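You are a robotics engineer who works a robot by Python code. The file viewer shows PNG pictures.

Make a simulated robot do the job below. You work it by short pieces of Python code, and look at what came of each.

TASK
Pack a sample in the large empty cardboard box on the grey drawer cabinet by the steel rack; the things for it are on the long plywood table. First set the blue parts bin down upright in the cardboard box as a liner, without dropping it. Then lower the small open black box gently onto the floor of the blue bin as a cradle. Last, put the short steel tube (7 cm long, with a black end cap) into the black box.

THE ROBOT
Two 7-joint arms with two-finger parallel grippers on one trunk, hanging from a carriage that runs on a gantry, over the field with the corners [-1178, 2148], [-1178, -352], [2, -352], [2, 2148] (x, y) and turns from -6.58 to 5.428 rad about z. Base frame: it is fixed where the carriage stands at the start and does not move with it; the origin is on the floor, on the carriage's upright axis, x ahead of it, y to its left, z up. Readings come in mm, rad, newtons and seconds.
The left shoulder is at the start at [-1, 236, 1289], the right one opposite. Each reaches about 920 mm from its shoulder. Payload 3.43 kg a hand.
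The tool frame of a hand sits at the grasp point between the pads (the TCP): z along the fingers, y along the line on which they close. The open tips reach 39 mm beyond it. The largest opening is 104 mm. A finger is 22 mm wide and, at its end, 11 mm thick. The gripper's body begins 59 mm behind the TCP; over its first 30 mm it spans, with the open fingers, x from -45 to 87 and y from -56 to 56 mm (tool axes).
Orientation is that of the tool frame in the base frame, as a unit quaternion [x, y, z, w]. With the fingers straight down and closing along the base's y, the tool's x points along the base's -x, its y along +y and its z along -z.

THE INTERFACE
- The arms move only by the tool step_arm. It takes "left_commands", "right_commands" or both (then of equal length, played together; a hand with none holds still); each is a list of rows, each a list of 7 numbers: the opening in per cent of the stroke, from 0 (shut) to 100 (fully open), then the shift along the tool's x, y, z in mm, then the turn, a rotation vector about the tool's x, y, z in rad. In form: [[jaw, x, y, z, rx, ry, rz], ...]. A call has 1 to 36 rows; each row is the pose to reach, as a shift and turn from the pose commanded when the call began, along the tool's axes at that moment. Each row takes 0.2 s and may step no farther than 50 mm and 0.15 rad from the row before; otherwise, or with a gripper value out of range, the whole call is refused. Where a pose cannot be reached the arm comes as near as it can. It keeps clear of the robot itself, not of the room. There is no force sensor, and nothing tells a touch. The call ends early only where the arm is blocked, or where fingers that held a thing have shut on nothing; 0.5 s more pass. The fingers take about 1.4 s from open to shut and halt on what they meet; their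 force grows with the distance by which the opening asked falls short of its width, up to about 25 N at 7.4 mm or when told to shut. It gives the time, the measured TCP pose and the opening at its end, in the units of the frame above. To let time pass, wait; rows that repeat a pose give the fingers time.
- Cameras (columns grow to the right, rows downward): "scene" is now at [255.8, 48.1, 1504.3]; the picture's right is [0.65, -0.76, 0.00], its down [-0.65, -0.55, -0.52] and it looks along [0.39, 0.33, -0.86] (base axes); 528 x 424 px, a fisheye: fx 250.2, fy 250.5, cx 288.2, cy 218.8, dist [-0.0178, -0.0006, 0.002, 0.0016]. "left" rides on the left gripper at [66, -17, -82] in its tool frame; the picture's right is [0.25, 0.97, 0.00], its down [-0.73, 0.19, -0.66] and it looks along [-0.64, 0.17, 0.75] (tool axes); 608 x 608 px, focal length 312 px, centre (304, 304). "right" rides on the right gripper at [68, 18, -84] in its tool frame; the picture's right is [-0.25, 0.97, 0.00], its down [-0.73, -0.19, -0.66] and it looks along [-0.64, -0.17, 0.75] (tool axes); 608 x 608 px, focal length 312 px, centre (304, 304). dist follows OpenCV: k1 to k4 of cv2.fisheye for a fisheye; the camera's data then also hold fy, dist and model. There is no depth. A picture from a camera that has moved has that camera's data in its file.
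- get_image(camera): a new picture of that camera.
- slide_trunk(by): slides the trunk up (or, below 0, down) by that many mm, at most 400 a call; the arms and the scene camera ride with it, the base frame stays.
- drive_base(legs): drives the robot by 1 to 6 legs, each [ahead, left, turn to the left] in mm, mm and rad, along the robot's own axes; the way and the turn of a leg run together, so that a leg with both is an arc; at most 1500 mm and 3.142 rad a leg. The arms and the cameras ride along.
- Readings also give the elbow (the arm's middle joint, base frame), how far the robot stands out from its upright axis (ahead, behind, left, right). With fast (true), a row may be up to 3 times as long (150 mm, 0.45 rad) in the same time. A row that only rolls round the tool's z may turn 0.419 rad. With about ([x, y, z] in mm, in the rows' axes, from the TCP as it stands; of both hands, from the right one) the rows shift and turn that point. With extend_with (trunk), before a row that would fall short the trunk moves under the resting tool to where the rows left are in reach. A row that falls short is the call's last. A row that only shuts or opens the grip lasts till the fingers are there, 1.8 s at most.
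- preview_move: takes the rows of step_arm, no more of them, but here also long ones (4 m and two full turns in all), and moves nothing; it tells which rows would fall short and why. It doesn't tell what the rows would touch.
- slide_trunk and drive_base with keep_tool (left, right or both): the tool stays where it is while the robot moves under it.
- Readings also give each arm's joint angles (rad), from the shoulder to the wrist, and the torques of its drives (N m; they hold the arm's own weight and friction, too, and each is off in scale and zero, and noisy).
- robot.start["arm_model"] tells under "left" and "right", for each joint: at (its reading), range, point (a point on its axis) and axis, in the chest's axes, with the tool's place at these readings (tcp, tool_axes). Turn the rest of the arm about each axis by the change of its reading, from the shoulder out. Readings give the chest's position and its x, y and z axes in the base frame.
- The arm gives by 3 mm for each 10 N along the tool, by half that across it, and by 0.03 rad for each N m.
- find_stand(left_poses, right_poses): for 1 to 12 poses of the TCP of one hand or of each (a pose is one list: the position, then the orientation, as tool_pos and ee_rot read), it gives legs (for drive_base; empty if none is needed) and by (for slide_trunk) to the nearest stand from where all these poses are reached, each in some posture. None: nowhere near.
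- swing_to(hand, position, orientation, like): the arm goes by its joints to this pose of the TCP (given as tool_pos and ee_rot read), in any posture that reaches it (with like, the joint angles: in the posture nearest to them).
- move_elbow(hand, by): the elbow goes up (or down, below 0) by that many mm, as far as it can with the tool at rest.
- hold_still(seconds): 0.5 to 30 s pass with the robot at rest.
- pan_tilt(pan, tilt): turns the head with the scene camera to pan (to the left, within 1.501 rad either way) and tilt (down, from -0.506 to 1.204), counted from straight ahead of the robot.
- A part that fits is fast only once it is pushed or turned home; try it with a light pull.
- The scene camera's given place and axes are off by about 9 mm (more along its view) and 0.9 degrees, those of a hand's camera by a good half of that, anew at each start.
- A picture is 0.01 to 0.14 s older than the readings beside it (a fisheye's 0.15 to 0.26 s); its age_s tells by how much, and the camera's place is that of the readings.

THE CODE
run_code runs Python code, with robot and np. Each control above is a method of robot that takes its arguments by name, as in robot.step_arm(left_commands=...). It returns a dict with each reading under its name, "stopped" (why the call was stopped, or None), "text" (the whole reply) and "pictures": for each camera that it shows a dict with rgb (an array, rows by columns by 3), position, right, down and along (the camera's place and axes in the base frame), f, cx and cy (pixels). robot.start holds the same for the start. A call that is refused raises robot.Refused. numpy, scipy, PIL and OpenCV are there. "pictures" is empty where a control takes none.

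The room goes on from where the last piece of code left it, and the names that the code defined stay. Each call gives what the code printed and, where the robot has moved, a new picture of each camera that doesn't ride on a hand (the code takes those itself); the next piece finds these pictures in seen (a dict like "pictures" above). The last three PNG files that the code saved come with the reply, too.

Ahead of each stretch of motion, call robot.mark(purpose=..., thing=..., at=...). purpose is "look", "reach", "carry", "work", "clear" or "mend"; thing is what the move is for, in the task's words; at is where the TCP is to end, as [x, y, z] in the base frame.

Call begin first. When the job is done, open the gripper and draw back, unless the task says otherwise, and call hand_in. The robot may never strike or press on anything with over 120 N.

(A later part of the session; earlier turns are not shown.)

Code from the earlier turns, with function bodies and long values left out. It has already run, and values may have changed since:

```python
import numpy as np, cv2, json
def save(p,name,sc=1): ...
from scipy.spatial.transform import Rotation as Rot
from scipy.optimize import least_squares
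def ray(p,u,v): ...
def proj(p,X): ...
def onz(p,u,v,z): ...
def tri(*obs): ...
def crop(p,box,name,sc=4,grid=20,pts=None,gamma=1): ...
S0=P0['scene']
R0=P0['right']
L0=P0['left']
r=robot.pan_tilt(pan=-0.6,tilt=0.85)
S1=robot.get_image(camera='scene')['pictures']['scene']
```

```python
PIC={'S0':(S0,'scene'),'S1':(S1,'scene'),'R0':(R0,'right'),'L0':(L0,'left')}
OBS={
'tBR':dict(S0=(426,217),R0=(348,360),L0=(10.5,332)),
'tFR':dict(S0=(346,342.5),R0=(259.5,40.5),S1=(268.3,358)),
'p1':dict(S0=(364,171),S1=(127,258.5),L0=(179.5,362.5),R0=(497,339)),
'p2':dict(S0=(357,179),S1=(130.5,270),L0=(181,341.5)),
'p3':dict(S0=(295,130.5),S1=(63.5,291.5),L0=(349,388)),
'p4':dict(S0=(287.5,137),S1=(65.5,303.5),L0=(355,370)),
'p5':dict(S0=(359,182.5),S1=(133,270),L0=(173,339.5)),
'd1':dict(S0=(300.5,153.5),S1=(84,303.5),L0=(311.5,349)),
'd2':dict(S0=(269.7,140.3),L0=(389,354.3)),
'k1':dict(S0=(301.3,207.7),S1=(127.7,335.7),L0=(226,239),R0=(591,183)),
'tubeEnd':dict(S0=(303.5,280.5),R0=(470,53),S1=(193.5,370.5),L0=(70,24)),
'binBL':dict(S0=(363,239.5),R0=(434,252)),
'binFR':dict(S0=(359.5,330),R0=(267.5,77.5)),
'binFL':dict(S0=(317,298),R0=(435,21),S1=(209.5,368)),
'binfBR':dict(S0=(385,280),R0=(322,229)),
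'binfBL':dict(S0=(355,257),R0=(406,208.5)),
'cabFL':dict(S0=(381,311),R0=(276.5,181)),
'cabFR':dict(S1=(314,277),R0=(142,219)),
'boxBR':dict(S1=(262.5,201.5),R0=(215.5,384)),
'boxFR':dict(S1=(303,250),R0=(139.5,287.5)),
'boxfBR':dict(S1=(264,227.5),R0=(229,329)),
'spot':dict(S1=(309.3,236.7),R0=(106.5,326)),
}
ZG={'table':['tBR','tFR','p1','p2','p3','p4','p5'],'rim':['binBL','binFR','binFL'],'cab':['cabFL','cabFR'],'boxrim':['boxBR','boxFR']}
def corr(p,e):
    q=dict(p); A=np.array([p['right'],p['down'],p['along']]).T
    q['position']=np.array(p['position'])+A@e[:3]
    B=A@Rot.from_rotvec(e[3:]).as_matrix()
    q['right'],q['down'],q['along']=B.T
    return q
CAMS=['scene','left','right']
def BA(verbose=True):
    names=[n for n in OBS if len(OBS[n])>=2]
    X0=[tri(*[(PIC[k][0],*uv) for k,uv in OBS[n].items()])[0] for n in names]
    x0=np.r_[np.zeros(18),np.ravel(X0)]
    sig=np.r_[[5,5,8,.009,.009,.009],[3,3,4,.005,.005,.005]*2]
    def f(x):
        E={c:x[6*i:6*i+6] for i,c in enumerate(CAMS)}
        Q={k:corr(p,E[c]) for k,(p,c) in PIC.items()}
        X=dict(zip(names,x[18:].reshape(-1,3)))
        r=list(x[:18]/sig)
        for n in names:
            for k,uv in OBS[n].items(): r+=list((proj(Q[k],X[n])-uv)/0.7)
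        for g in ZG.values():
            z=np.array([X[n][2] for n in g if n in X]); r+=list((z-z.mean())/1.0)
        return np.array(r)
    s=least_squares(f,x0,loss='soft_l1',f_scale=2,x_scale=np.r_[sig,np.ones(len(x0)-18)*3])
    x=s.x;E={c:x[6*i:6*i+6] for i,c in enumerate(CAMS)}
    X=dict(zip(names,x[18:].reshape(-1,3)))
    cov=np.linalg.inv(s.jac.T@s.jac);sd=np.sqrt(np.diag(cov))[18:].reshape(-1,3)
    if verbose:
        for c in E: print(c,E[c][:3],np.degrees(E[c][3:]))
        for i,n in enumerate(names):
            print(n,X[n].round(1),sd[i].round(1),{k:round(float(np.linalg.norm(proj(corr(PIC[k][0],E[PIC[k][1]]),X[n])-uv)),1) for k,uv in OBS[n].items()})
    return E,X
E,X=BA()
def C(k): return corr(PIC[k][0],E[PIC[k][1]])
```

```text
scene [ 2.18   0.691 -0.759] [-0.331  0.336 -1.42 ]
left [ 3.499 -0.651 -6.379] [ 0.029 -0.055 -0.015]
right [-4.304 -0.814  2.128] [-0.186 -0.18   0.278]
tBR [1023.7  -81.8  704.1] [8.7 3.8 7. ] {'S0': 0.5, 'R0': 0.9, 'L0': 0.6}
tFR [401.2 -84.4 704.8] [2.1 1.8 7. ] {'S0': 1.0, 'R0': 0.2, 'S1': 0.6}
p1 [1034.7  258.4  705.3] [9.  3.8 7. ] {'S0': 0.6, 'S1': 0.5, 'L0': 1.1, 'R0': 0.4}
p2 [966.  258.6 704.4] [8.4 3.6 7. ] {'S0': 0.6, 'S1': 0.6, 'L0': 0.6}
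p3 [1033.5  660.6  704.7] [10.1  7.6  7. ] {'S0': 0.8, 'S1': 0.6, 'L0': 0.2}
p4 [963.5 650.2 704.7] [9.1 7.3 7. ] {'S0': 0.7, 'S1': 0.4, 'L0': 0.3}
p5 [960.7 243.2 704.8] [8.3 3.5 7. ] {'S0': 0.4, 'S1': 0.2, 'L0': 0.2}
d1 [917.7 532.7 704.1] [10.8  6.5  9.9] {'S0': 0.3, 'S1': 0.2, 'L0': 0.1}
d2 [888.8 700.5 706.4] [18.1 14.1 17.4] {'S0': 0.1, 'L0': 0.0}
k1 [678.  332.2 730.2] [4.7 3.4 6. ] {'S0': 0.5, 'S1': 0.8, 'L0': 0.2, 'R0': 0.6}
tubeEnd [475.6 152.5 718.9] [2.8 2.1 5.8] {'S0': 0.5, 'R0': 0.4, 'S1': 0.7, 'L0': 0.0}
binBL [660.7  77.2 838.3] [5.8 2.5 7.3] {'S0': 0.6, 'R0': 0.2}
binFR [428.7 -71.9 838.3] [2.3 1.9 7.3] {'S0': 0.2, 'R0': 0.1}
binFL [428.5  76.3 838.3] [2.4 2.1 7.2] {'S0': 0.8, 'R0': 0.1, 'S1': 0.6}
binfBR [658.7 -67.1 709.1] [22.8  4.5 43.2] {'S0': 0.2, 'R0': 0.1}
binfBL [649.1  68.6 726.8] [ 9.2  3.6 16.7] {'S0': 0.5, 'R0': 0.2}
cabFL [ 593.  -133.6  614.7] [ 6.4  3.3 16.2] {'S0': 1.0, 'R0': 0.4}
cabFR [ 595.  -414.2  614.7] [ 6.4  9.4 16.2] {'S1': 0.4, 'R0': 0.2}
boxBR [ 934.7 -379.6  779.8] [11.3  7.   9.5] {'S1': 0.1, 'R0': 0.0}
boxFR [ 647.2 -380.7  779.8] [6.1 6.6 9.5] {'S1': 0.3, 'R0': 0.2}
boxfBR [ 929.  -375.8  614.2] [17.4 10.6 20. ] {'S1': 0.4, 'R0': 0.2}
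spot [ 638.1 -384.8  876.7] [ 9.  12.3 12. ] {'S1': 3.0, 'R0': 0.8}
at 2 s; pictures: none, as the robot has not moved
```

```python
del OBS['spot']
E,X=BA(False)
for n,uv in dict(FL=(256,259),BL=(305,369.5),BR=(215.5,384),FR=(139.5,287.5)).items(): print('box rim',n,onz(C('R0'),*uv,X['boxBR'][2]))
print('box base FL',onz(C('R0'),266,211,X['cabFL'][2]),'FR',onz(C('R0'),170,235,X['cabFL'][2]),'cab BL',onz(C('R0'),323.5,328.5,X['cabFL'][2]))
for n,uv in dict(FL=(435,21),BL=(434,252),BR=(322,276.5),FR=(267.5,77.5),lipL=(428,244),lipR=(325,266)).items(): print('bin rim',n,onz(C('R0'),*uv,X['binBL'][2]))
for n,uv in dict(BL=(406,208.5),BR=(322,229),FR=(283,71),FL=(396,40)).items(): print('bin floor',n,onz(C('R0'),*uv,708))
print('label',tri((C('S0'),318.5,308),(C('S1'),223,370),(C('R0'),391,27)),tri((C('S0'),346,329),(C('S1'),253.5,353.5),(C('R0'),291,60.5)))
print('post foot',onz(C('R0'),193,136,0),onz(C('R0'),201,143,0),onz(C('R0'),184,138,0))
print('tube',onz(C('S0'),303.5,280.5,716),onz(C('S0'),288.5,299,716),onz(C('S1'),193.5,370.5,716),onz(C('S1'),205,392,716))
print('black',tri((C('S0'),211,196.5),(C('L0'),478,160)))
for uv in [(478,160),(438,149),(392,251),(425,257)]: print(onz(C('L0'),*uv,740))
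for uv in [(431,143),(388,240)]: print(onz(C('L0'),*uv,705))
print(onz(C('S0'),237,174.5,740))
def ony(p,u,v,y):
    o,d=ray(p,u,v); return o+d*(y-o[1])/d[1]
for uv in [(750/2.2,430/2.2),(830/2.2,60/2.2),(607/2.2,305/2.2),(600/2.2,30/2.2),(325,280)]: print('rack',ony(C('S1'),*uv,-440))
```

```text
box rim FL [ 645.11  -172.593  780.878]
box rim BL [ 934.54  -170.441  780.878]
box rim BR [ 934.579 -379.223  780.878]
box rim FR [ 648.064 -380.934  780.878]
box base FL [ 642.303 -171.479  616.17 ] FR [ 640.834 -379.448  616.17 ] cab BL [ 989.088 -134.472  616.17 ]
bin rim FL [429.157  75.821 837.623]
bin rim BL [661.833  76.706 837.623]
bin rim BR [662.926 -74.118 837.623]
bin rim FR [429.45  -72.685 837.623]
bin rim lipL [647.472  69.158 837.623]
bin rim lipR [646.768 -66.282 837.623]
bin floor BL [658.917  71.818 708.   ]
bin floor BR [659.615 -67.869 708.   ]
bin floor FR [436.484 -67.091 708.   ]
bin floor FL [442.735  70.742 708.   ]
label (array([426.545,  56.115, 754.455]), [0.8, 1.0, 1.0]) (array([426.748, -51.354, 758.297]), [0.5, 0.7, 0.8])
post foot [ 572.107 -473.912    0.   ] [ 599.332 -457.57     0.   ] [ 569.758 -507.08     0.   ]
tube [475.019 151.74  716.   ] [395.869 147.414 716.   ] [474.284 150.718 716.   ] [394.414 150.34  716.   ]
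black (array([483.932, 628.144, 733.488]), [0.3, 0.3])
[482.765 624.542 740.   ]
[483.934 570.058 740.   ]
[629.521 577.748 740.   ]
[626.541 631.302 740.   ]
[485.152 573.195 705.   ]
[630.286 579.181 705.   ]
[624.622 627.222 740.   ]
rack [ 583.96  -440.    1066.895]
rack [ 570.593 -440.    1498.207]
rack [ 916.771 -440.    1071.04 ]
rack [ 932.842 -440.    1498.241]
rack [ 556.087 -440.     625.621]
at 2 s; pictures: none, as the robot has not moved
```

```python
AM=robot.start['arm_model']
def fk(h,q):
    m=AM[h];R=np.eye(3);t=np.zeros(3);pts=[]
    for i in range(7):
        p=np.array(m['point'][i]);a=np.array(m['axis'][i]);a=a/np.linalg.norm(a)
        pts.append(R@p+t)
        Ri=Rot.from_rotvec(a*(q[i]-m['at'][i])).as_matrix()
        t=t+R@(p-Ri@p);R=R@Ri
    return R@np.array(m['tcp'])+t,R@np.array(m['tool_axes']).T,np.array(pts)
for q in ([0,1.57,0,0.035,1.848,2.859,0],[0,1.57,-0.1,0.035,1.848,2.859,0],[0,1.0,0.3,0.2,1.848,2.859,0],[0,0.9,0.5,0.035,0,0,0],[0,0.9,0.5,0.035,1.57,1.5,0]):
    p,R,pts=fk('right',q);print(q,p,R[:,2],np.linalg.norm(pts[5]-pts[1]));print(pts.round(0).tolist())
D=[0,1,0,0]
print(robot.find_stand(right_poses=[[790,-208,738]+D,[790,-208,940]+D])['text'])
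print(robot.find_stand(right_poses=[[545,75,822]+D,[545,75,940]+D,[790,-208,738]+D,[790,-208,940]+D])['text'])
print(robot.find_stand(right_poses=[[435,150,748]+D,[790,-280,665]+D,[790,-280,880]+D])['text'])
print(robot.find_stand(left_poses=[[790,-280,665]+D,[790,-280,880]+D])['text'])
print(robot.find_stand(left_poses=[[555,600,750]+D],right_poses=[[545,75,822]+D])['text'])
print(robot.find_stand(right_poses=[[555,600,750]+D])['text'])
```

```text
[0, 1.57, 0, 0.035, 1.848, 2.859, 0] [ 606.855 -235.915 -179.961] [-0.439  0.    -0.898] 701.2034351085836
[[0.0, -236.0, 103.0], [0.0, -236.0, 0.0], [162.0, -236.0, -0.0], [323.0, -236.0, 37.0], [445.0, -236.0, 4.0], [701.0, -236.0, 13.0], [670.0, -236.0, -50.0]]
[0, 1.57, -0.1, 0.035, 1.848, 2.859, 0] [ 586.676 -235.914 -223.507] [-0.527  0.    -0.85 ] 700.8865139260874
[[0.0, -236.0, 103.0], [0.0, -236.0, 0.0], [162.0, -236.0, -0.0], [326.0, -236.0, 21.0], [444.0, -236.0, -24.0], [700.0, -236.0, -41.0], [663.0, -236.0, -101.0]]
[0, 1.0, 0.3, 0.2, 1.848, 2.859, 0] [ 561.02  -235.913 -340.197] [-0.531  0.    -0.847] 693.2776426050234
[[0.0, -236.0, 103.0], [0.0, -236.0, 0.0], [136.0, -236.0, -87.0], [302.0, -236.0, -94.0], [419.0, -236.0, -140.0], [675.0, -236.0, -158.0], [638.0, -236.0, -218.0]]
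[0, 0.9, 0.5, 0.035, 0, 0, 0] [ 872.985 -235.988 -208.159] [ 0.991 -0.    -0.135] 684.3189775808995
[[0.0, -236.0, 103.0], [0.0, -236.0, 0.0], [127.0, -236.0, -100.0], [292.0, -236.0, -91.0], [407.0, -236.0, -144.0], [660.0, -236.0, -179.0], [730.0, -236.0, -189.0]]
[0, 0.9, 0.5, 0.035, 1.57, 1.5, 0] [ 713.249 -421.276 -273.281] [ 0.246 -0.864 -0.439] 684.3147112362891
[[0.0, -236.0, 103.0], [0.0, -236.0, 0.0], [127.0, -236.0, -100.0], [292.0, -236.0, -91.0], [407.0, -236.0, -144.0], [660.0, -236.0, -179.0], [678.0, -296.0, -210.0]]
legs: [[0.0, -150.0, 0.0], [0.0, 0.0, 1.571]]
by: -200.0
legs: [[0.0, -75.0, 0.0], [0.0, 0.0, 1.047]]
by: -100.0
legs: [[0.0, -150.0, 0.0], [0.0, 0.0, 1.047]]
by: -300.0
legs: [[0.0, -225.0, 0.0], [0.0, 0.0, -1.571]]
by: -300.0
legs: [[0.0, 225.0, 0.0]]
by: -300.0
legs: [[0.0, 525.0, 0.0], [0.0, 0.0, 0.524]]
by: -100.0
at 2 s; pictures: scene
```

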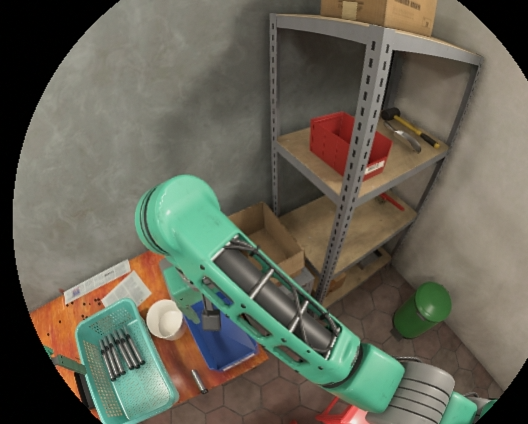

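```python
for z in (450,550,700,800,900,1000):
    print(z,[onz(C('S0'),*uv,z)[:2].round(0) for uv in [(84,250),(156,184),(38,213),(128,135),(33,175),(109,110)]])
print(onz(C('L0'),565,90,0))
crop(S0,(20,90,200,290),'a.png',5)
crop(S0,(350,170,528,350),'b.png',5)
crop(S1,(130,170,280,350),'c.png',5)
```

```text
450 [array([-218., 1194.]), array([ 393., 1191.]), array([-527., 1935.]), array([ 473., 1888.]), array([-533., 2597.]), array([ 495., 2587.])]
550 [array([-173., 1085.]), array([ 381., 1082.]), array([-453., 1756.]), array([ 453., 1713.]), array([-458., 2355.]), array([ 472., 2346.])]
700 [array([-105.,  921.]), array([361., 919.]), array([-341., 1487.]), array([ 422., 1450.]), array([-346., 1992.]), array([ 439., 1984.])]
800 [array([-60., 812.]), array([348., 810.]), array([-267., 1307.]), array([ 401., 1276.]), array([-271., 1750.]), array([ 416., 1743.])]
900 [array([-15., 703.]), array([335., 702.]), array([-192., 1128.]), array([ 381., 1101.]), array([-196., 1507.]), array([ 393., 1502.])]
1000 [array([ 30., 594.]), array([322., 593.]), array([-118.,  949.]), array([360., 926.]), array([-121., 1265.]), array([ 371., 1260.])]
[ 350.873 1189.946    0.   ]
at 2 s; pictures: a.png, b.png, c.png
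```

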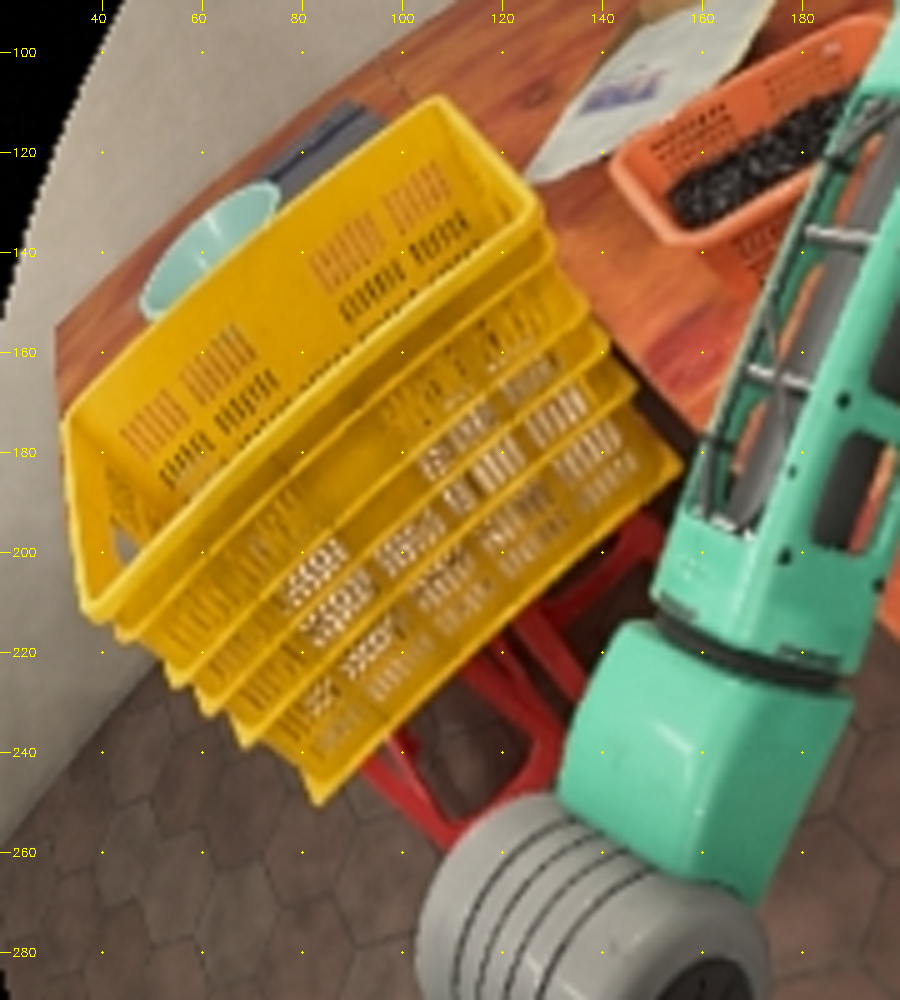

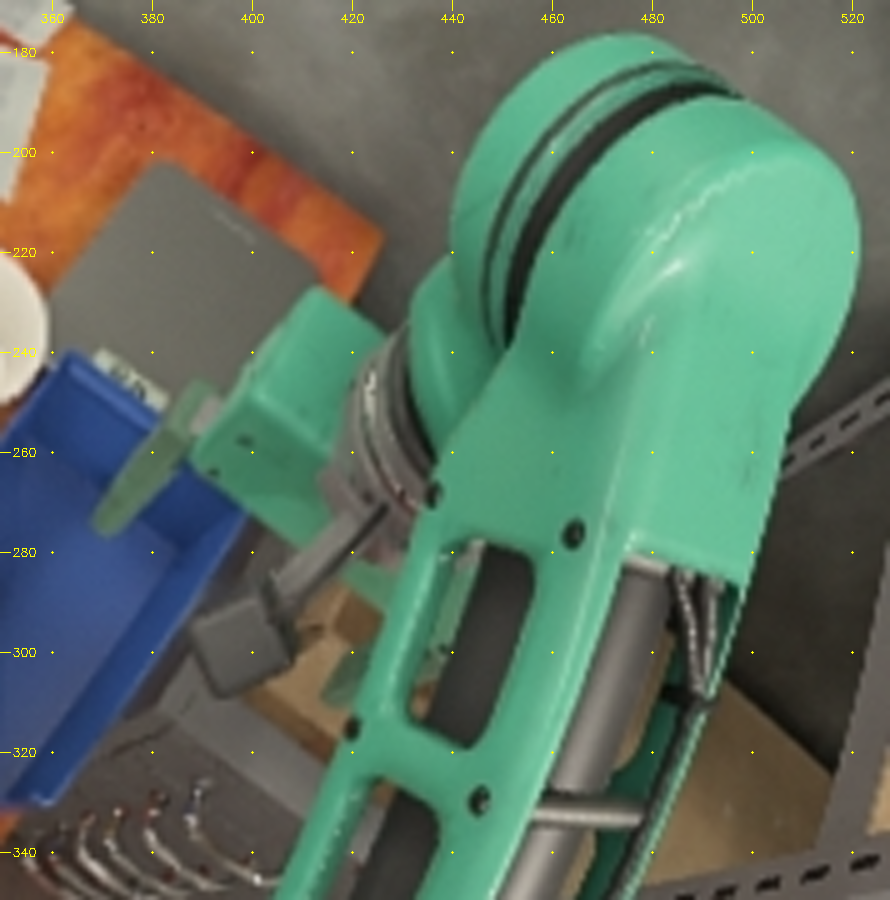

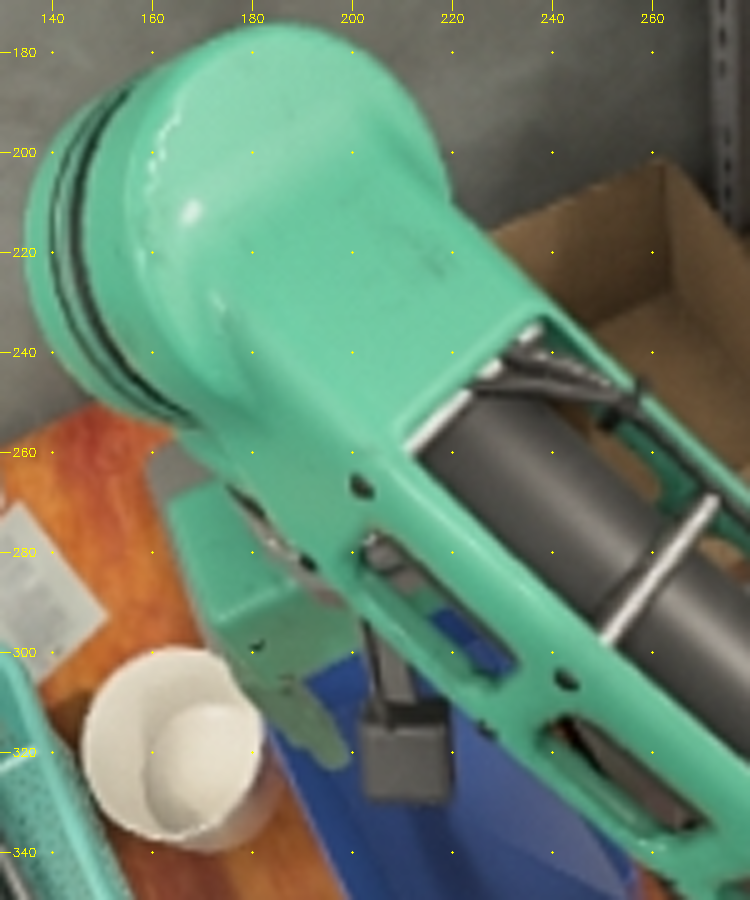

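```python
ST={'r':r}
def Rdown(yaw=0.): return Rot.from_euler('z',yaw)*Rot.from_quat([0,1,0,0])
def cur():
    r=ST['r'];return np.array(r['right_tool_pos'],float),Rot.from_quat(r['right_ee_rot'])
def smooth(pts,rad):
    pts=[np.array(p,float) for p in pts];out=[pts[0]]
    for i in range(1,len(pts)-1):
        a,b,c=pts[i-1],pts[i],pts[i+1]
        rr=rad[i-1] if hasattr(rad,'__len__') else rad
        l1=np.linalg.norm(a-b);l2=np.linalg.norm(c-b)
        p0=b+(a-b)/l1*min(rr,l1*.5);p2=b+(c-b)/l2*min(rr,l2*.5)
        for t in np.linspace(0,1,15): out.append((1-t)**2*p0+2*t*(1-t)*b+t*t*p2)
    out.append(pts[-1]);return np.array(out)
def plan(way,R1=None,jaw=(0,0),v=35,rad=40,jspan=(0,1),rspan=(0,1),nmin=3):
    p0,R0_=cur();R1=R0_ if R1 is None else R1
    path=smooth([p0]+list(way),rad);s=np.r_[0,np.cumsum(np.linalg.norm(np.diff(path,axis=0),axis=1))]
    rv=(R0_.inv()*R1).as_rotvec()
    n=max(nmin,int(np.ceil(s[-1]/v))+3,int(np.ceil(np.linalg.norm(rv)/(rspan[1]-rspan[0])/.11))+2)
    w=np.array([min(1,(i+1)/4,(n-i)/4) for i in range(n)]);u=np.cumsum(w)/w.sum()
    rows=[]
    for t in u:
        p=np.array([np.interp(t*s[-1],s,path[:,k]) for k in range(3)])
        j=jaw[0]+(jaw[1]-jaw[0])*np.clip((t-jspan[0])/(jspan[1]-jspan[0]),0,1)
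        rows.append([float(j)]+[float(x) for x in R0_.inv().apply(p-p0)]+[float(x) for x in rv*np.clip((t-rspan[0])/(rspan[1]-rspan[0]),0,1)])
    return rows
def show(r):
    ST['r']=r
    p,R=cur()
    print('t',r['time'],'stopped',r['stopped'],'tcp',p,'rot err deg',np.degrees((R*Rdown().inv()).as_rotvec()),'w',r['right_width'])
    print(' q',r['right_joint angles'],'tau',r['right_joint torques'],'elbow',r['right_elbow'],'chest',r['chest position'],'base',r['robot x, y, heading'])
    return r
def go(rows,**k): return show(robot.step_arm(right_commands=rows,**k))
def snap(name,cam):
    p=robot.get_image(camera=cam)['pictures'][cam];PIC[name]=(p,cam);return p
for uv in [(8,63),(20,125)]: print('rib',ony(C('L0'),*uv,76))
rows=plan([[548,74,1000],[548,74,925]],Rdown(),jaw=(100,42),rad=60)
print(len(rows),robot.preview_move(right_commands=rows)['text'])
```

```text
rib [528.802  76.    713.804]
rib [589.454  76.    723.427]
10 every row is in reach
at 2 s; pictures: scene
```

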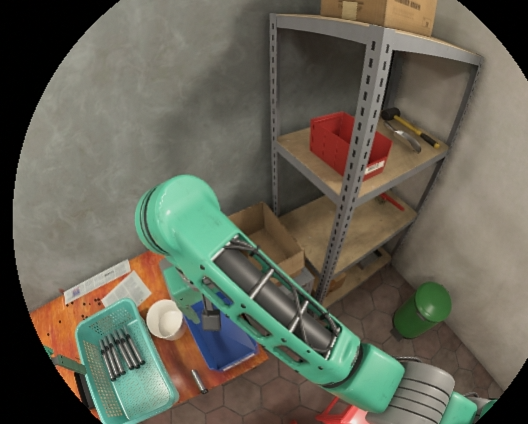

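```python
robot.mark(purpose='reach',thing='blue parts bin',at=[553,74,825])
go(plan([[553,74,1000],[553,74,925]],Rdown(),jaw=(100,42),rad=60))
R1=snap('R1','right');S2=snap('S2','scene')
crop(R1,(0,0,608,480),'a.png',2,grid=40)
crop(S2,(150,180,360,400),'b.png',5)
```

```text
t 4.5 stopped None tcp [551.8  72.5 924.4] rot err deg [0.    0.229 0.   ] w 45.1
 q [-0.508, 0.611, 0.56, 0.527, 2.429, 2.098, 2.934] tau [0.2, 24.52, 18.31, 8.52, -0.01, -0.06, 0.02] elbow [223.4, -111.6, 1127.5] chest [-1.1, 0.8, 1290.8] base [4.6, 0.4, 0.002]
at 4 s; pictures: scene, a.png, b.png
```

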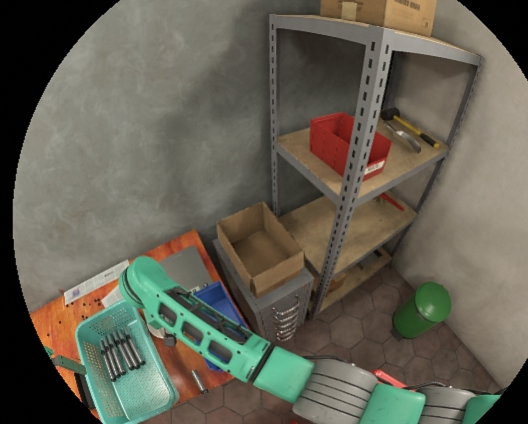

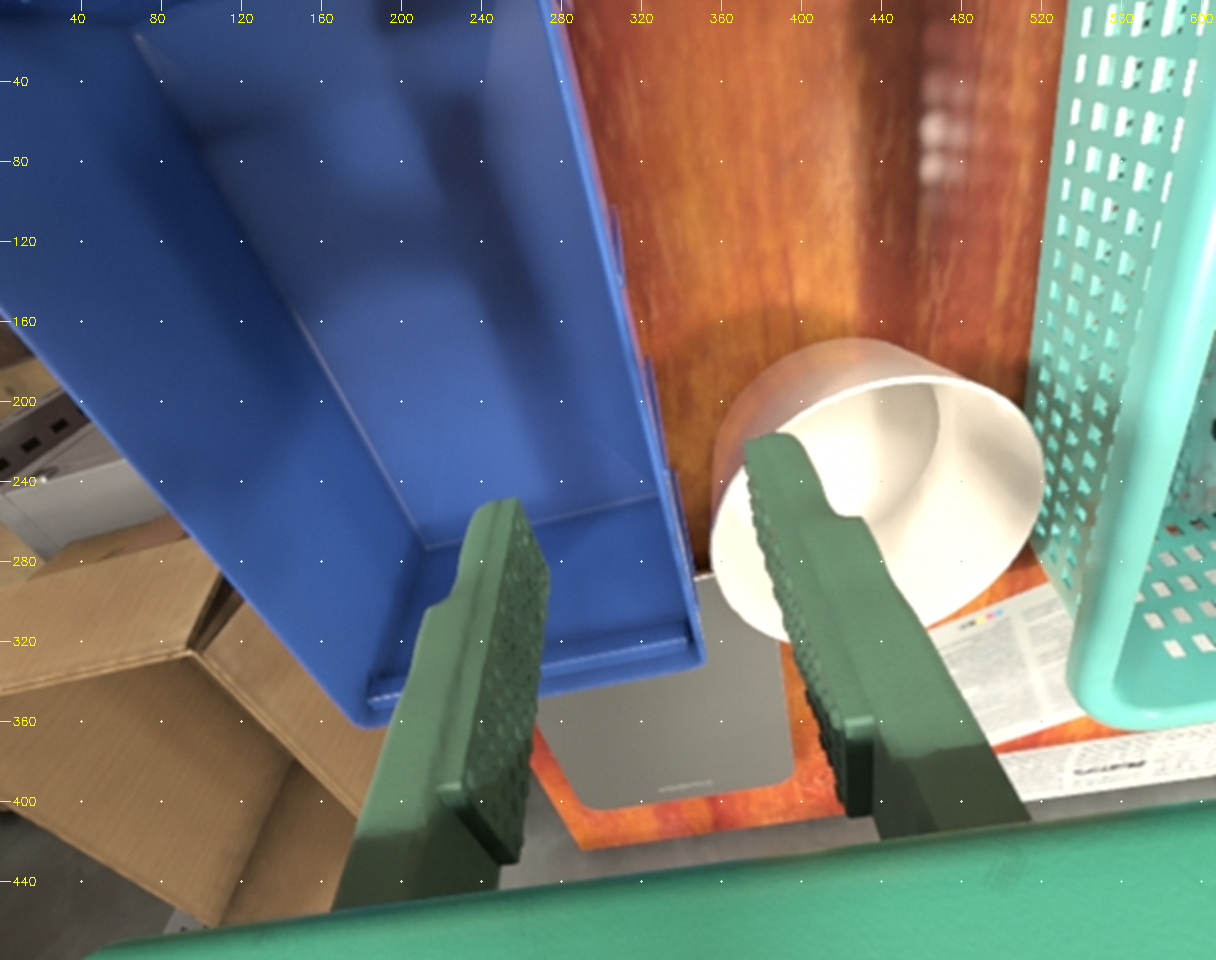

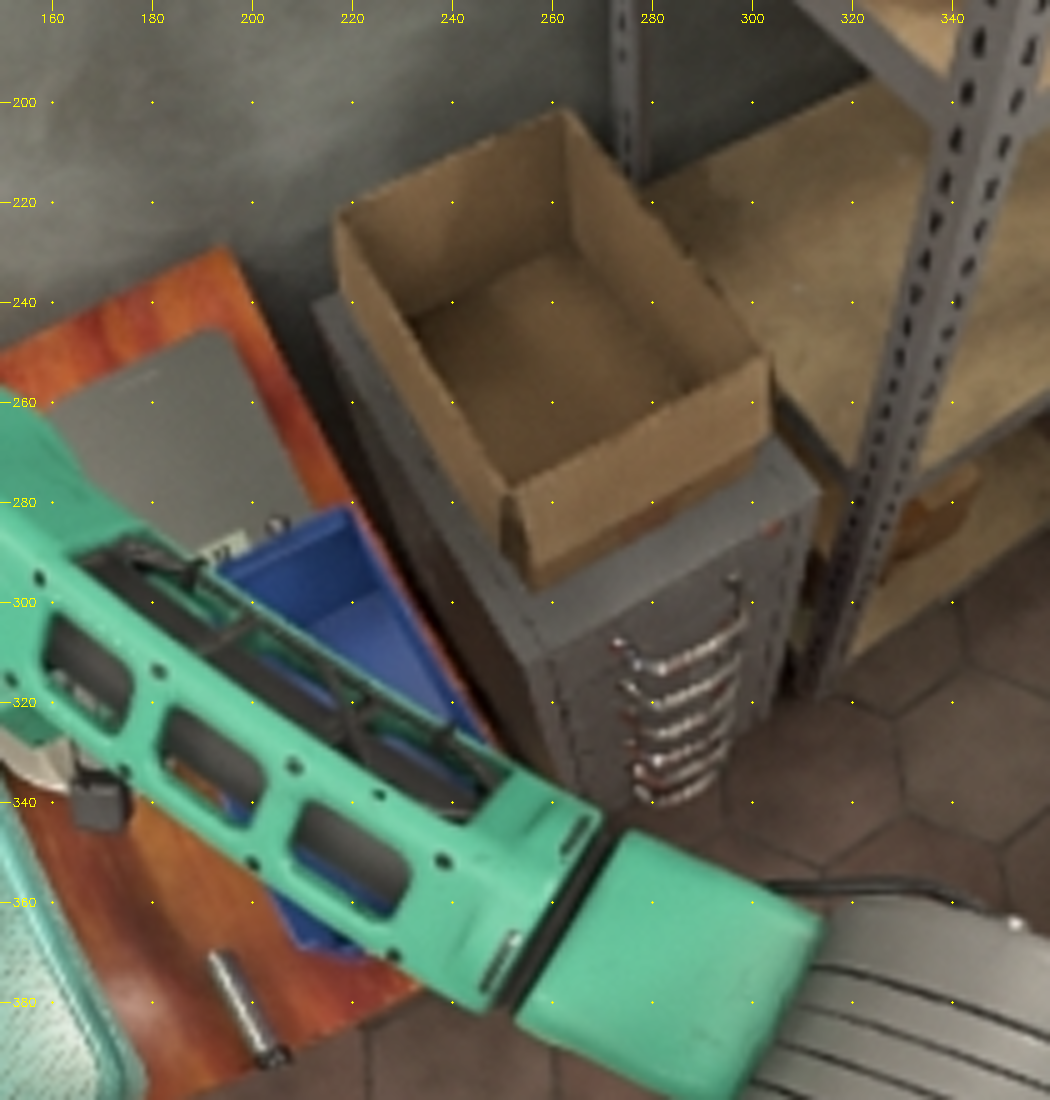

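```python
def add(k,**d):
    for n,uv in d.items(): OBS.setdefault(n,{})[k]=uv
add('R0',binBR=(322,276.5),boxFL=(256,259),boxBL=(305,369.5),cabBL=(323.5,328.5),boxbFL=(266,211),logo=(396,326))
add('S2',binBR=(220,280.5),boxFL=(252,277.5),boxBL=(217,222),boxBR=(262.5,201.5),boxFR=(303,250),boxfBR=(264,227.5),cabBL=(212,240.5),cabFL=(255,312),cabFR=(314,277.5),tBR=(194.5,228.5),boxbFL=(256.5,298),tubeEnd=(193.5,370.5),logo=(175,255.5))
add('R1',binBR=(178,364),binBL=(352,332),boxFL=(94,325),tBR=(290,425),binfBR=(213,273.5),boxbFL=(82,257),logo=(342.5,393))
add('S0',logo=(396.5,214.5));add('L0',logo=(54,311))
ZG['rim'].append('binBR');ZG['boxrim']+=['boxFL','boxBL'];ZG['cab']+=['cabBL','boxbFL'];ZG['binf']=['binfBR','binfBL']
E,X=BA()
for uv in [(273,2),(296,100),(320,200),(343,300)]: print('wall',onz(C('R1'),*uv,X['binBL'][2]))
RG=np.array(AM['right']['range'])
def ikall(p,yaw,b,th,zc,R=None):
    # all postures in the present wrist branch, by joint 2
    Rb=Rot.from_euler('z',th);pc=Rb.inv().apply(np.array(p,float)-[0,b,zc]);Rc=(Rb.inv()*(R or Rdown(yaw)))
    out=[]
    for q2 in np.arange(-1.0,1.7,.15):
        def f(x):
            q=np.r_[x[0],q2,x[1:]];t,Rm,_=fk('right',q);return np.r_[t-pc,200*(Rc.inv()*Rot.from_matrix(Rm)).as_rotvec()]
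        lo=np.delete(RG[:,0],1);hi=np.delete(RG[:,1],1);lo[-1]=-9;hi[-1]=9;lo[-2]=0
        s=least_squares(f,[np.clip(-np.arctan2(pc[1]+236,pc[0]),-1.8,1.8),.6,.6,2.4,2.1,2.7-yaw],bounds=(lo,hi),max_nfev=25)
        if s.cost<.5: out.append(np.r_[s.x[0],q2,s.x[1:]])
    return np.array(out)
def rep(n,*a,**k):
    o=ikall(*a,**k);print(n,a,'none' if len(o)==0 else (len(o),o.min(0).round(2),o.max(0).round(2)))
rep('bin now',[553,74,825],0,0,0,1290)
rep('pre',[553,74,925],0,0,1.05,1290)
rep('bin',[553,74,825],0,0,1.05,1290)
rep('bin',[553,74,825],0,0,1.05,1220)
rep('lift',[553,74,935],0,0,1.05,1220)
rep('over',[795,-208,935],0,0,1.05,1220)
rep('place',[795,-208,738],0,0,1.05,1220)
rep('bb place',[790,-280,667],0,0,1.05,1150)
rep('tube',[435,150,748],0,0,1.05,1150)
rep('black',[555,600,750],0,400,1.05,1150)
```

```text
scene [1.549 4.732 0.704] [-0.35   0.553 -1.297]
left [ -0.499  -1.858 -12.193] [ 0.064 -0.651  0.101]
right [-9.099 -2.177 -3.725] [-0.301 -0.17   0.367]
tBR [1003.8  -84.5  720.6] [5.  3.4 4.6] {'S0': 0.5, 'R0': 0.9, 'L0': 0.5, 'S2': 0.7, 'R1': 0.3}
tFR [396.4 -85.8 721. ] [1.4 1.6 4.7] {'S0': 0.7, 'R0': 0.5, 'S1': 1.5}
p1 [1015.3  248.3  721.5] [5.1 3.1 4.7] {'S0': 0.5, 'S1': 0.6, 'L0': 0.8, 'R0': 0.3}
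p2 [948.  249.2 720.6] [5.  3.  4.7] {'S0': 0.6, 'S1': 0.7, 'L0': 0.7}
p3 [1014.   639.5  720.9] [6.4 4.7 4.8] {'S0': 0.7, 'S1': 0.5, 'L0': 0.1}
p4 [945.9 629.9 720.9] [5.8 4.4 4.8] {'S0': 0.7, 'S1': 0.4, 'L0': 0.3}
p5 [942.9 234.2 720.9] [4.9 2.9 4.7] {'S0': 0.5, 'S1': 0.2, 'L0': 0.2}
d1 [902.7 516.9 718.9] [8.2 4.4 8.1] {'S0': 0.2, 'S1': 0.1, 'L0': 0.0}
d2 [874.5 679.7 721.5] [15.4 11.3 15.2] {'S0': 0.0, 'L0': 0.0}
k1 [669.6 323.3 741.7] [3.2 2.2 4.6] {'S0': 0.3, 'S1': 0.7, 'L0': 0.4, 'R0': 0.8}
tubeEnd [469.9 147.  729.1] [1.9 1.5 4.4] {'S0': 0.3, 'R0': 0.4, 'S1': 0.4, 'L0': 0.1, 'S2': 0.4}
binBL [655.1  73.4 843.9] [2.4 1.9 3.7] {'S0': 0.8, 'R0': 0.2, 'R1': 0.3}
binFR [423.4 -74.7 843.7] [1.4 1.6 3.8] {'S0': 0.6, 'R0': 0.2}
binFL [423.5  72.7 843.7] [1.6 1.5 3.8] {'S0': 0.4, 'R0': 0.2, 'S1': 1.3}
binfBR [650.2 -69.5 721.6] [2.4 2.4 4.6] {'S0': 0.1, 'R0': 0.6, 'R1': 0.4}
binfBL [649.1  66.8 721.7] [2.8 2.2 4.8] {'S0': 0.8, 'R0': 0.3}
cabFL [ 537.9 -110.3  769.8] [2.2 2.  5.3] {'S0': 1.7, 'R0': 0.8, 'S2': 4.1}
cabFR [ 538.  -332.7  769.2] [3.7 8.6 5.3] {'S1': 5.4, 'R0': 10.3, 'S2': 5.3}
boxBR [ 916.7 -374.8  793.2] [4.  3.6 4. ] {'S1': 0.4, 'R0': 0.4, 'S2': 0.3}
boxFR [ 635.5 -375.2  793.2] [2.4 2.8 4. ] {'S1': 0.6, 'R0': 0.6, 'S2': 0.5}
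boxfBR [ 904.8 -366.8  639.7] [11.8  7.5 14.3] {'S1': 0.2, 'R0': 0.2, 'S2': 0.2}
binBR [655.8 -75.8 843.4] [2.1 2.3 3.5] {'R0': 0.7, 'S2': 1.6, 'R1': 0.4}
boxFL [ 634.4 -172.1  792.7] [1.9 2.4 3.7] {'R0': 0.3, 'S2': 0.2, 'R1': 0.3}
boxBL [ 918.1 -170.8  793.2] [4.  3.1 4. ] {'R0': 0.3, 'S2': 0.5}
cabBL [ 835.7 -111.3  769.7] [5.5 2.9 5.3] {'R0': 1.1, 'S2': 6.0}
boxbFL [ 573.3 -147.3  771. ] [2.  3.7 5. ] {'R0': 7.1, 'S2': 1.1, 'R1': 1.0}
logo [899.   31.6 737.6] [4.1 2.7 4.4] {'R0': 0.7, 'S2': 1.5, 'R1': 0.3, 'S0': 0.6, 'L0': 0.1}
wall [467.018  73.566 843.855]
wall [499.744  73.335 843.855]
wall [547.576  73.279 843.855]
wall [621.773  72.516 843.855]
bin now ([553, 74, 825], 0, 0, 0, 1290) (2, array([-0.51,  0.8 , -0.3 ,  0.71,  2.55,  1.85,  3.06]), array([-0.51,  0.95,  0.01,  0.89,  2.56,  1.86,  3.07]))
pre ([553, 74, 925], 0, 0, 1.05, 1290) (4, array([ 0.55, -0.85,  0.85,  0.97,  1.99,  2.23,  2.49]), array([ 0.55, -0.4 ,  1.66,  1.56,  2.35,  2.7 ,  2.85]))
bin ([553, 74, 825], 0, 0, 1.05, 1290) (6, array([ 0.55, -0.7 , -0.17,  1.02,  2.24,  1.99,  2.74]), array([0.55, 0.05, 1.31, 1.99, 2.48, 2.39, 2.99]))
bin ([553, 74, 825], 0, 0, 1.05, 1220) (8, array([ 0.55, -0.85, -0.34,  0.92,  1.85,  2.11,  2.36]), array([0.55, 0.2 , 1.63, 2.2 , 2.42, 2.85, 2.92]))
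lift ([553, 74, 935], 0, 0, 1.05, 1220) (1, array([ 0.55, -0.7 ,  1.55,  1.17,  1.96,  2.73,  2.47]), array([ 0.55, -0.7 ,  1.55,  1.17,  1.96,  2.73,  2.47]))
over ([795, -208, 935], 0, 0, 1.05, 1220) (4, array([ 1.2 ,  0.5 , -0.41,  0.92,  1.85,  2.62,  1.7 ]), array([1.2 , 0.95, 0.57, 1.52, 2.06, 2.86, 1.91]))
place ([795, -208, 738], 0, 0, 1.05, 1220) (3, array([ 1.2 ,  0.5 , -0.35,  0.74,  2.5 ,  1.89,  2.35]), array([1.2 , 0.8 , 0.32, 1.16, 2.54, 1.96, 2.38]))
bb place ([790, -280, 667], 0, 0, 1.05, 1150) (3, array([ 1.32,  0.5 , -0.26,  0.33,  2.52,  1.72,  2.25]), array([1.32, 0.8 , 0.61, 1.04, 2.61, 1.92, 2.34]))
tube ([435, 150, 748], 0, 0, 1.05, 1150) (8, array([ 0.19, -1.  , -0.32,  1.22,  1.89,  2.15,  2.75]), array([0.19, 0.05, 1.51, 2.32, 2.4 , 2.81, 3.26]))
black ([555, 600, 750], 0, 400, 1.05, 1150) (6, array([ 0.31, -0.4 , -0.22,  0.69,  2.03,  2.12,  2.77]), array([0.31, 0.35, 1.42, 1.86, 2.41, 2.66, 3.15]))
at 4 s; pictures: none, as the robot has not moved
```

```python
for n in OBS:
    if 'S1' in OBS[n] and 'S2' in OBS[n]: del OBS[n]['S1']
def BA(verbose=True,only=None):
    names=[n for n in OBS if len(OBS[n])>=2]
    X0=[tri(*[(C(k),*uv) for k,uv in OBS[n].items()])[0] for n in names]
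    x0=np.r_[np.concatenate([E[c] for c in CAMS]),np.ravel(X0)]
    sig=np.r_[[5,5,8,.009,.009,.009],[3,3,4,.005,.005,.005]*2]
    def f(x):
        E={c:x[6*i:6*i+6] for i,c in enumerate(CAMS)}
        Q={k:corr(p,E[c]) for k,(p,c) in PIC.items()}
        X=dict(zip(names,x[18:].reshape(-1,3)))
        r=list(x[:18]/sig)
        for n in names:
            for k,uv in OBS[n].items(): r+=list((proj(Q[k],X[n])-uv)/0.9)
        for g in ZG.values():
            z=np.array([X[n][2] for n in g if n in X]); r+=list((z-z.mean())/1.0)
        for k,Xk,uv,sg in KNOWN: r+=list((proj(Q[k],Xk)-uv)/sg)
        return np.array(r)
    s=least_squares(f,x0,loss='soft_l1',f_scale=3,x_scale=np.r_[sig,np.ones(len(x0)-18)*3])
    x=s.x;E2={c:x[6*i:6*i+6] for i,c in enumerate(CAMS)}
    X=dict(zip(names,x[18:].reshape(-1,3)))
    cov=np.linalg.inv(s.jac.T@s.jac);sd=np.sqrt(np.diag(cov))[18:].reshape(-1,3)
    if verbose:
        print('cost',s.cost)
        for c in E2: print(c,E2[c][:3],np.degrees(E2[c][3:]))
        for i,n in enumerate(names):
            if only is None or n.startswith(only): print(n,X[n].round(1),sd[i].round(1),{k:round(float(np.linalg.norm(proj(corr(PIC[k][0],E2[PIC[k][1]]),X[n])-uv)),1) for k,uv in OBS[n].items()})
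    return E2,X
KNOWN=[]
E,X=BA()
p,R=cur()
tips=[[p+R.apply([sx*11,sy*45.1/2,39]) for sx in (1,-1)] for sy in (1,-1)]
crop(R1,(180,190,480,450),'a.png',4,pts=tips)
crop(C('R1'),(180,190,480,450),'b.png',4,pts=tips)
```

```text
cost 97.40473026036379
scene [0.624 3.809 0.78 ] [-0.428  0.555 -1.368]
left [ -0.458  -2.155 -11.04 ] [ 0.103 -0.552  0.049]
right [-8.141 -2.248 -2.792] [-0.272 -0.199  0.286]
tBR [1005.5  -83.8  718.6] [5.8 3.4 4.8] {'S0': 0.5, 'R0': 0.9, 'L0': 0.7, 'S2': 0.8, 'R1': 0.5}
tFR [396.8 -85.6 718.9] [1.7 1.8 4.9] {'S0': 0.6, 'R0': 0.5, 'S1': 1.5}
p1 [1016.6  249.5  719.1] [5.9 3.1 4.9] {'S0': 0.5, 'S1': 0.7, 'L0': 0.8, 'R0': 0.3}
p2 [948.8 250.5 718.6] [5.7 3.  4.9] {'S0': 0.7, 'S1': 0.6, 'L0': 0.7}
p3 [1014.4  641.4  718.8] [7.1 5.2 4.9] {'S0': 0.7, 'S1': 0.5, 'L0': 0.2}
p4 [946.4 631.7 718.8] [6.5 4.9 4.9] {'S0': 0.7, 'S1': 0.3, 'L0': 0.3}
p5 [943.9 235.5 718.8] [5.6 3.  4.9] {'S0': 0.5, 'S1': 0.2, 'L0': 0.2}
d1 [902.4 518.2 717.7] [10.   5.1  9.7] {'S0': 0.2, 'S1': 0.1, 'L0': 0.1}
d2 [873.3 680.4 721. ] [19.4 14.1 19.1] {'S0': 0.1, 'L0': 0.0}
k1 [670.  324.2 739.9] [3.3 2.4 4.7] {'S0': 0.4, 'S1': 0.8, 'L0': 0.5, 'R0': 0.8}
tubeEnd [470.4 147.5 727.7] [2.  1.7 4.4] {'S0': 0.5, 'R0': 0.2, 'L0': 0.1, 'S2': 0.6}
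binBL [655.6  74.1 842.9] [2.7 1.9 3.6] {'S0': 0.9, 'R0': 0.3, 'R1': 0.4}
binFR [424.  -74.4 842.9] [1.6 1.7 3.7] {'S0': 0.4, 'R0': 0.1}
binFL [423.9  73.1 842.8] [1.7 1.7 3.7] {'S0': 0.5, 'R0': 0.2, 'S1': 1.3}
binfBR [650.9 -69.  720.5] [2.9 2.5 5.1] {'S0': 0.2, 'R0': 0.7, 'R1': 0.5}
binfBL [649.4  67.2 720.6] [3.2 2.3 5.3] {'S0': 0.8, 'R0': 0.3}
cabFL [ 535.8 -109.   775.8] [2.3 2.1 4.9] {'S0': 1.8, 'R0': 1.2, 'S2': 4.2}
cabFR [ 539.  -314.9  775.6] [2.5 3.5 4.9] {'R0': 1.8, 'S2': 9.7}
boxBR [ 918.3 -374.7  792. ] [4.8 3.9 4. ] {'R0': 0.3, 'S2': 0.5}
boxFR [ 636.9 -375.5  792. ] [2.8 3.2 4. ] {'R0': 0.4, 'S2': 0.7}
boxfBR [ 904.4 -365.9  639.7] [18.2 11.5 21.2] {'R0': 0.1, 'S2': 0.2}
binBR [656.4 -75.1 842.7] [2.4 2.3 3.5] {'R0': 0.8, 'S2': 1.7, 'R1': 0.5}
boxFL [ 635.2 -171.7  791.8] [2.2 2.6 3.7] {'R0': 0.3, 'S2': 0.1, 'R1': 0.2}
boxBL [ 918.7 -170.   792. ] [4.6 3.2 4. ] {'R0': 0.4, 'S2': 0.6}
cabBL [ 830.9 -110.   775.8] [5.5 3.  4.9] {'R0': 1.9, 'S2': 6.0}
boxbFL [ 571.8 -140.8  776.7] [2.1 3.5 4.7] {'R0': 3.9, 'S2': 2.8, 'R1': 1.0}
logo [900.3  32.5 735.8] [4.8 2.6 4.6] {'R0': 0.8, 'S2': 1.5, 'R1': 0.5, 'S0': 0.6, 'L0': 0.3}
at 4 s; pictures: a.png, b.png
```

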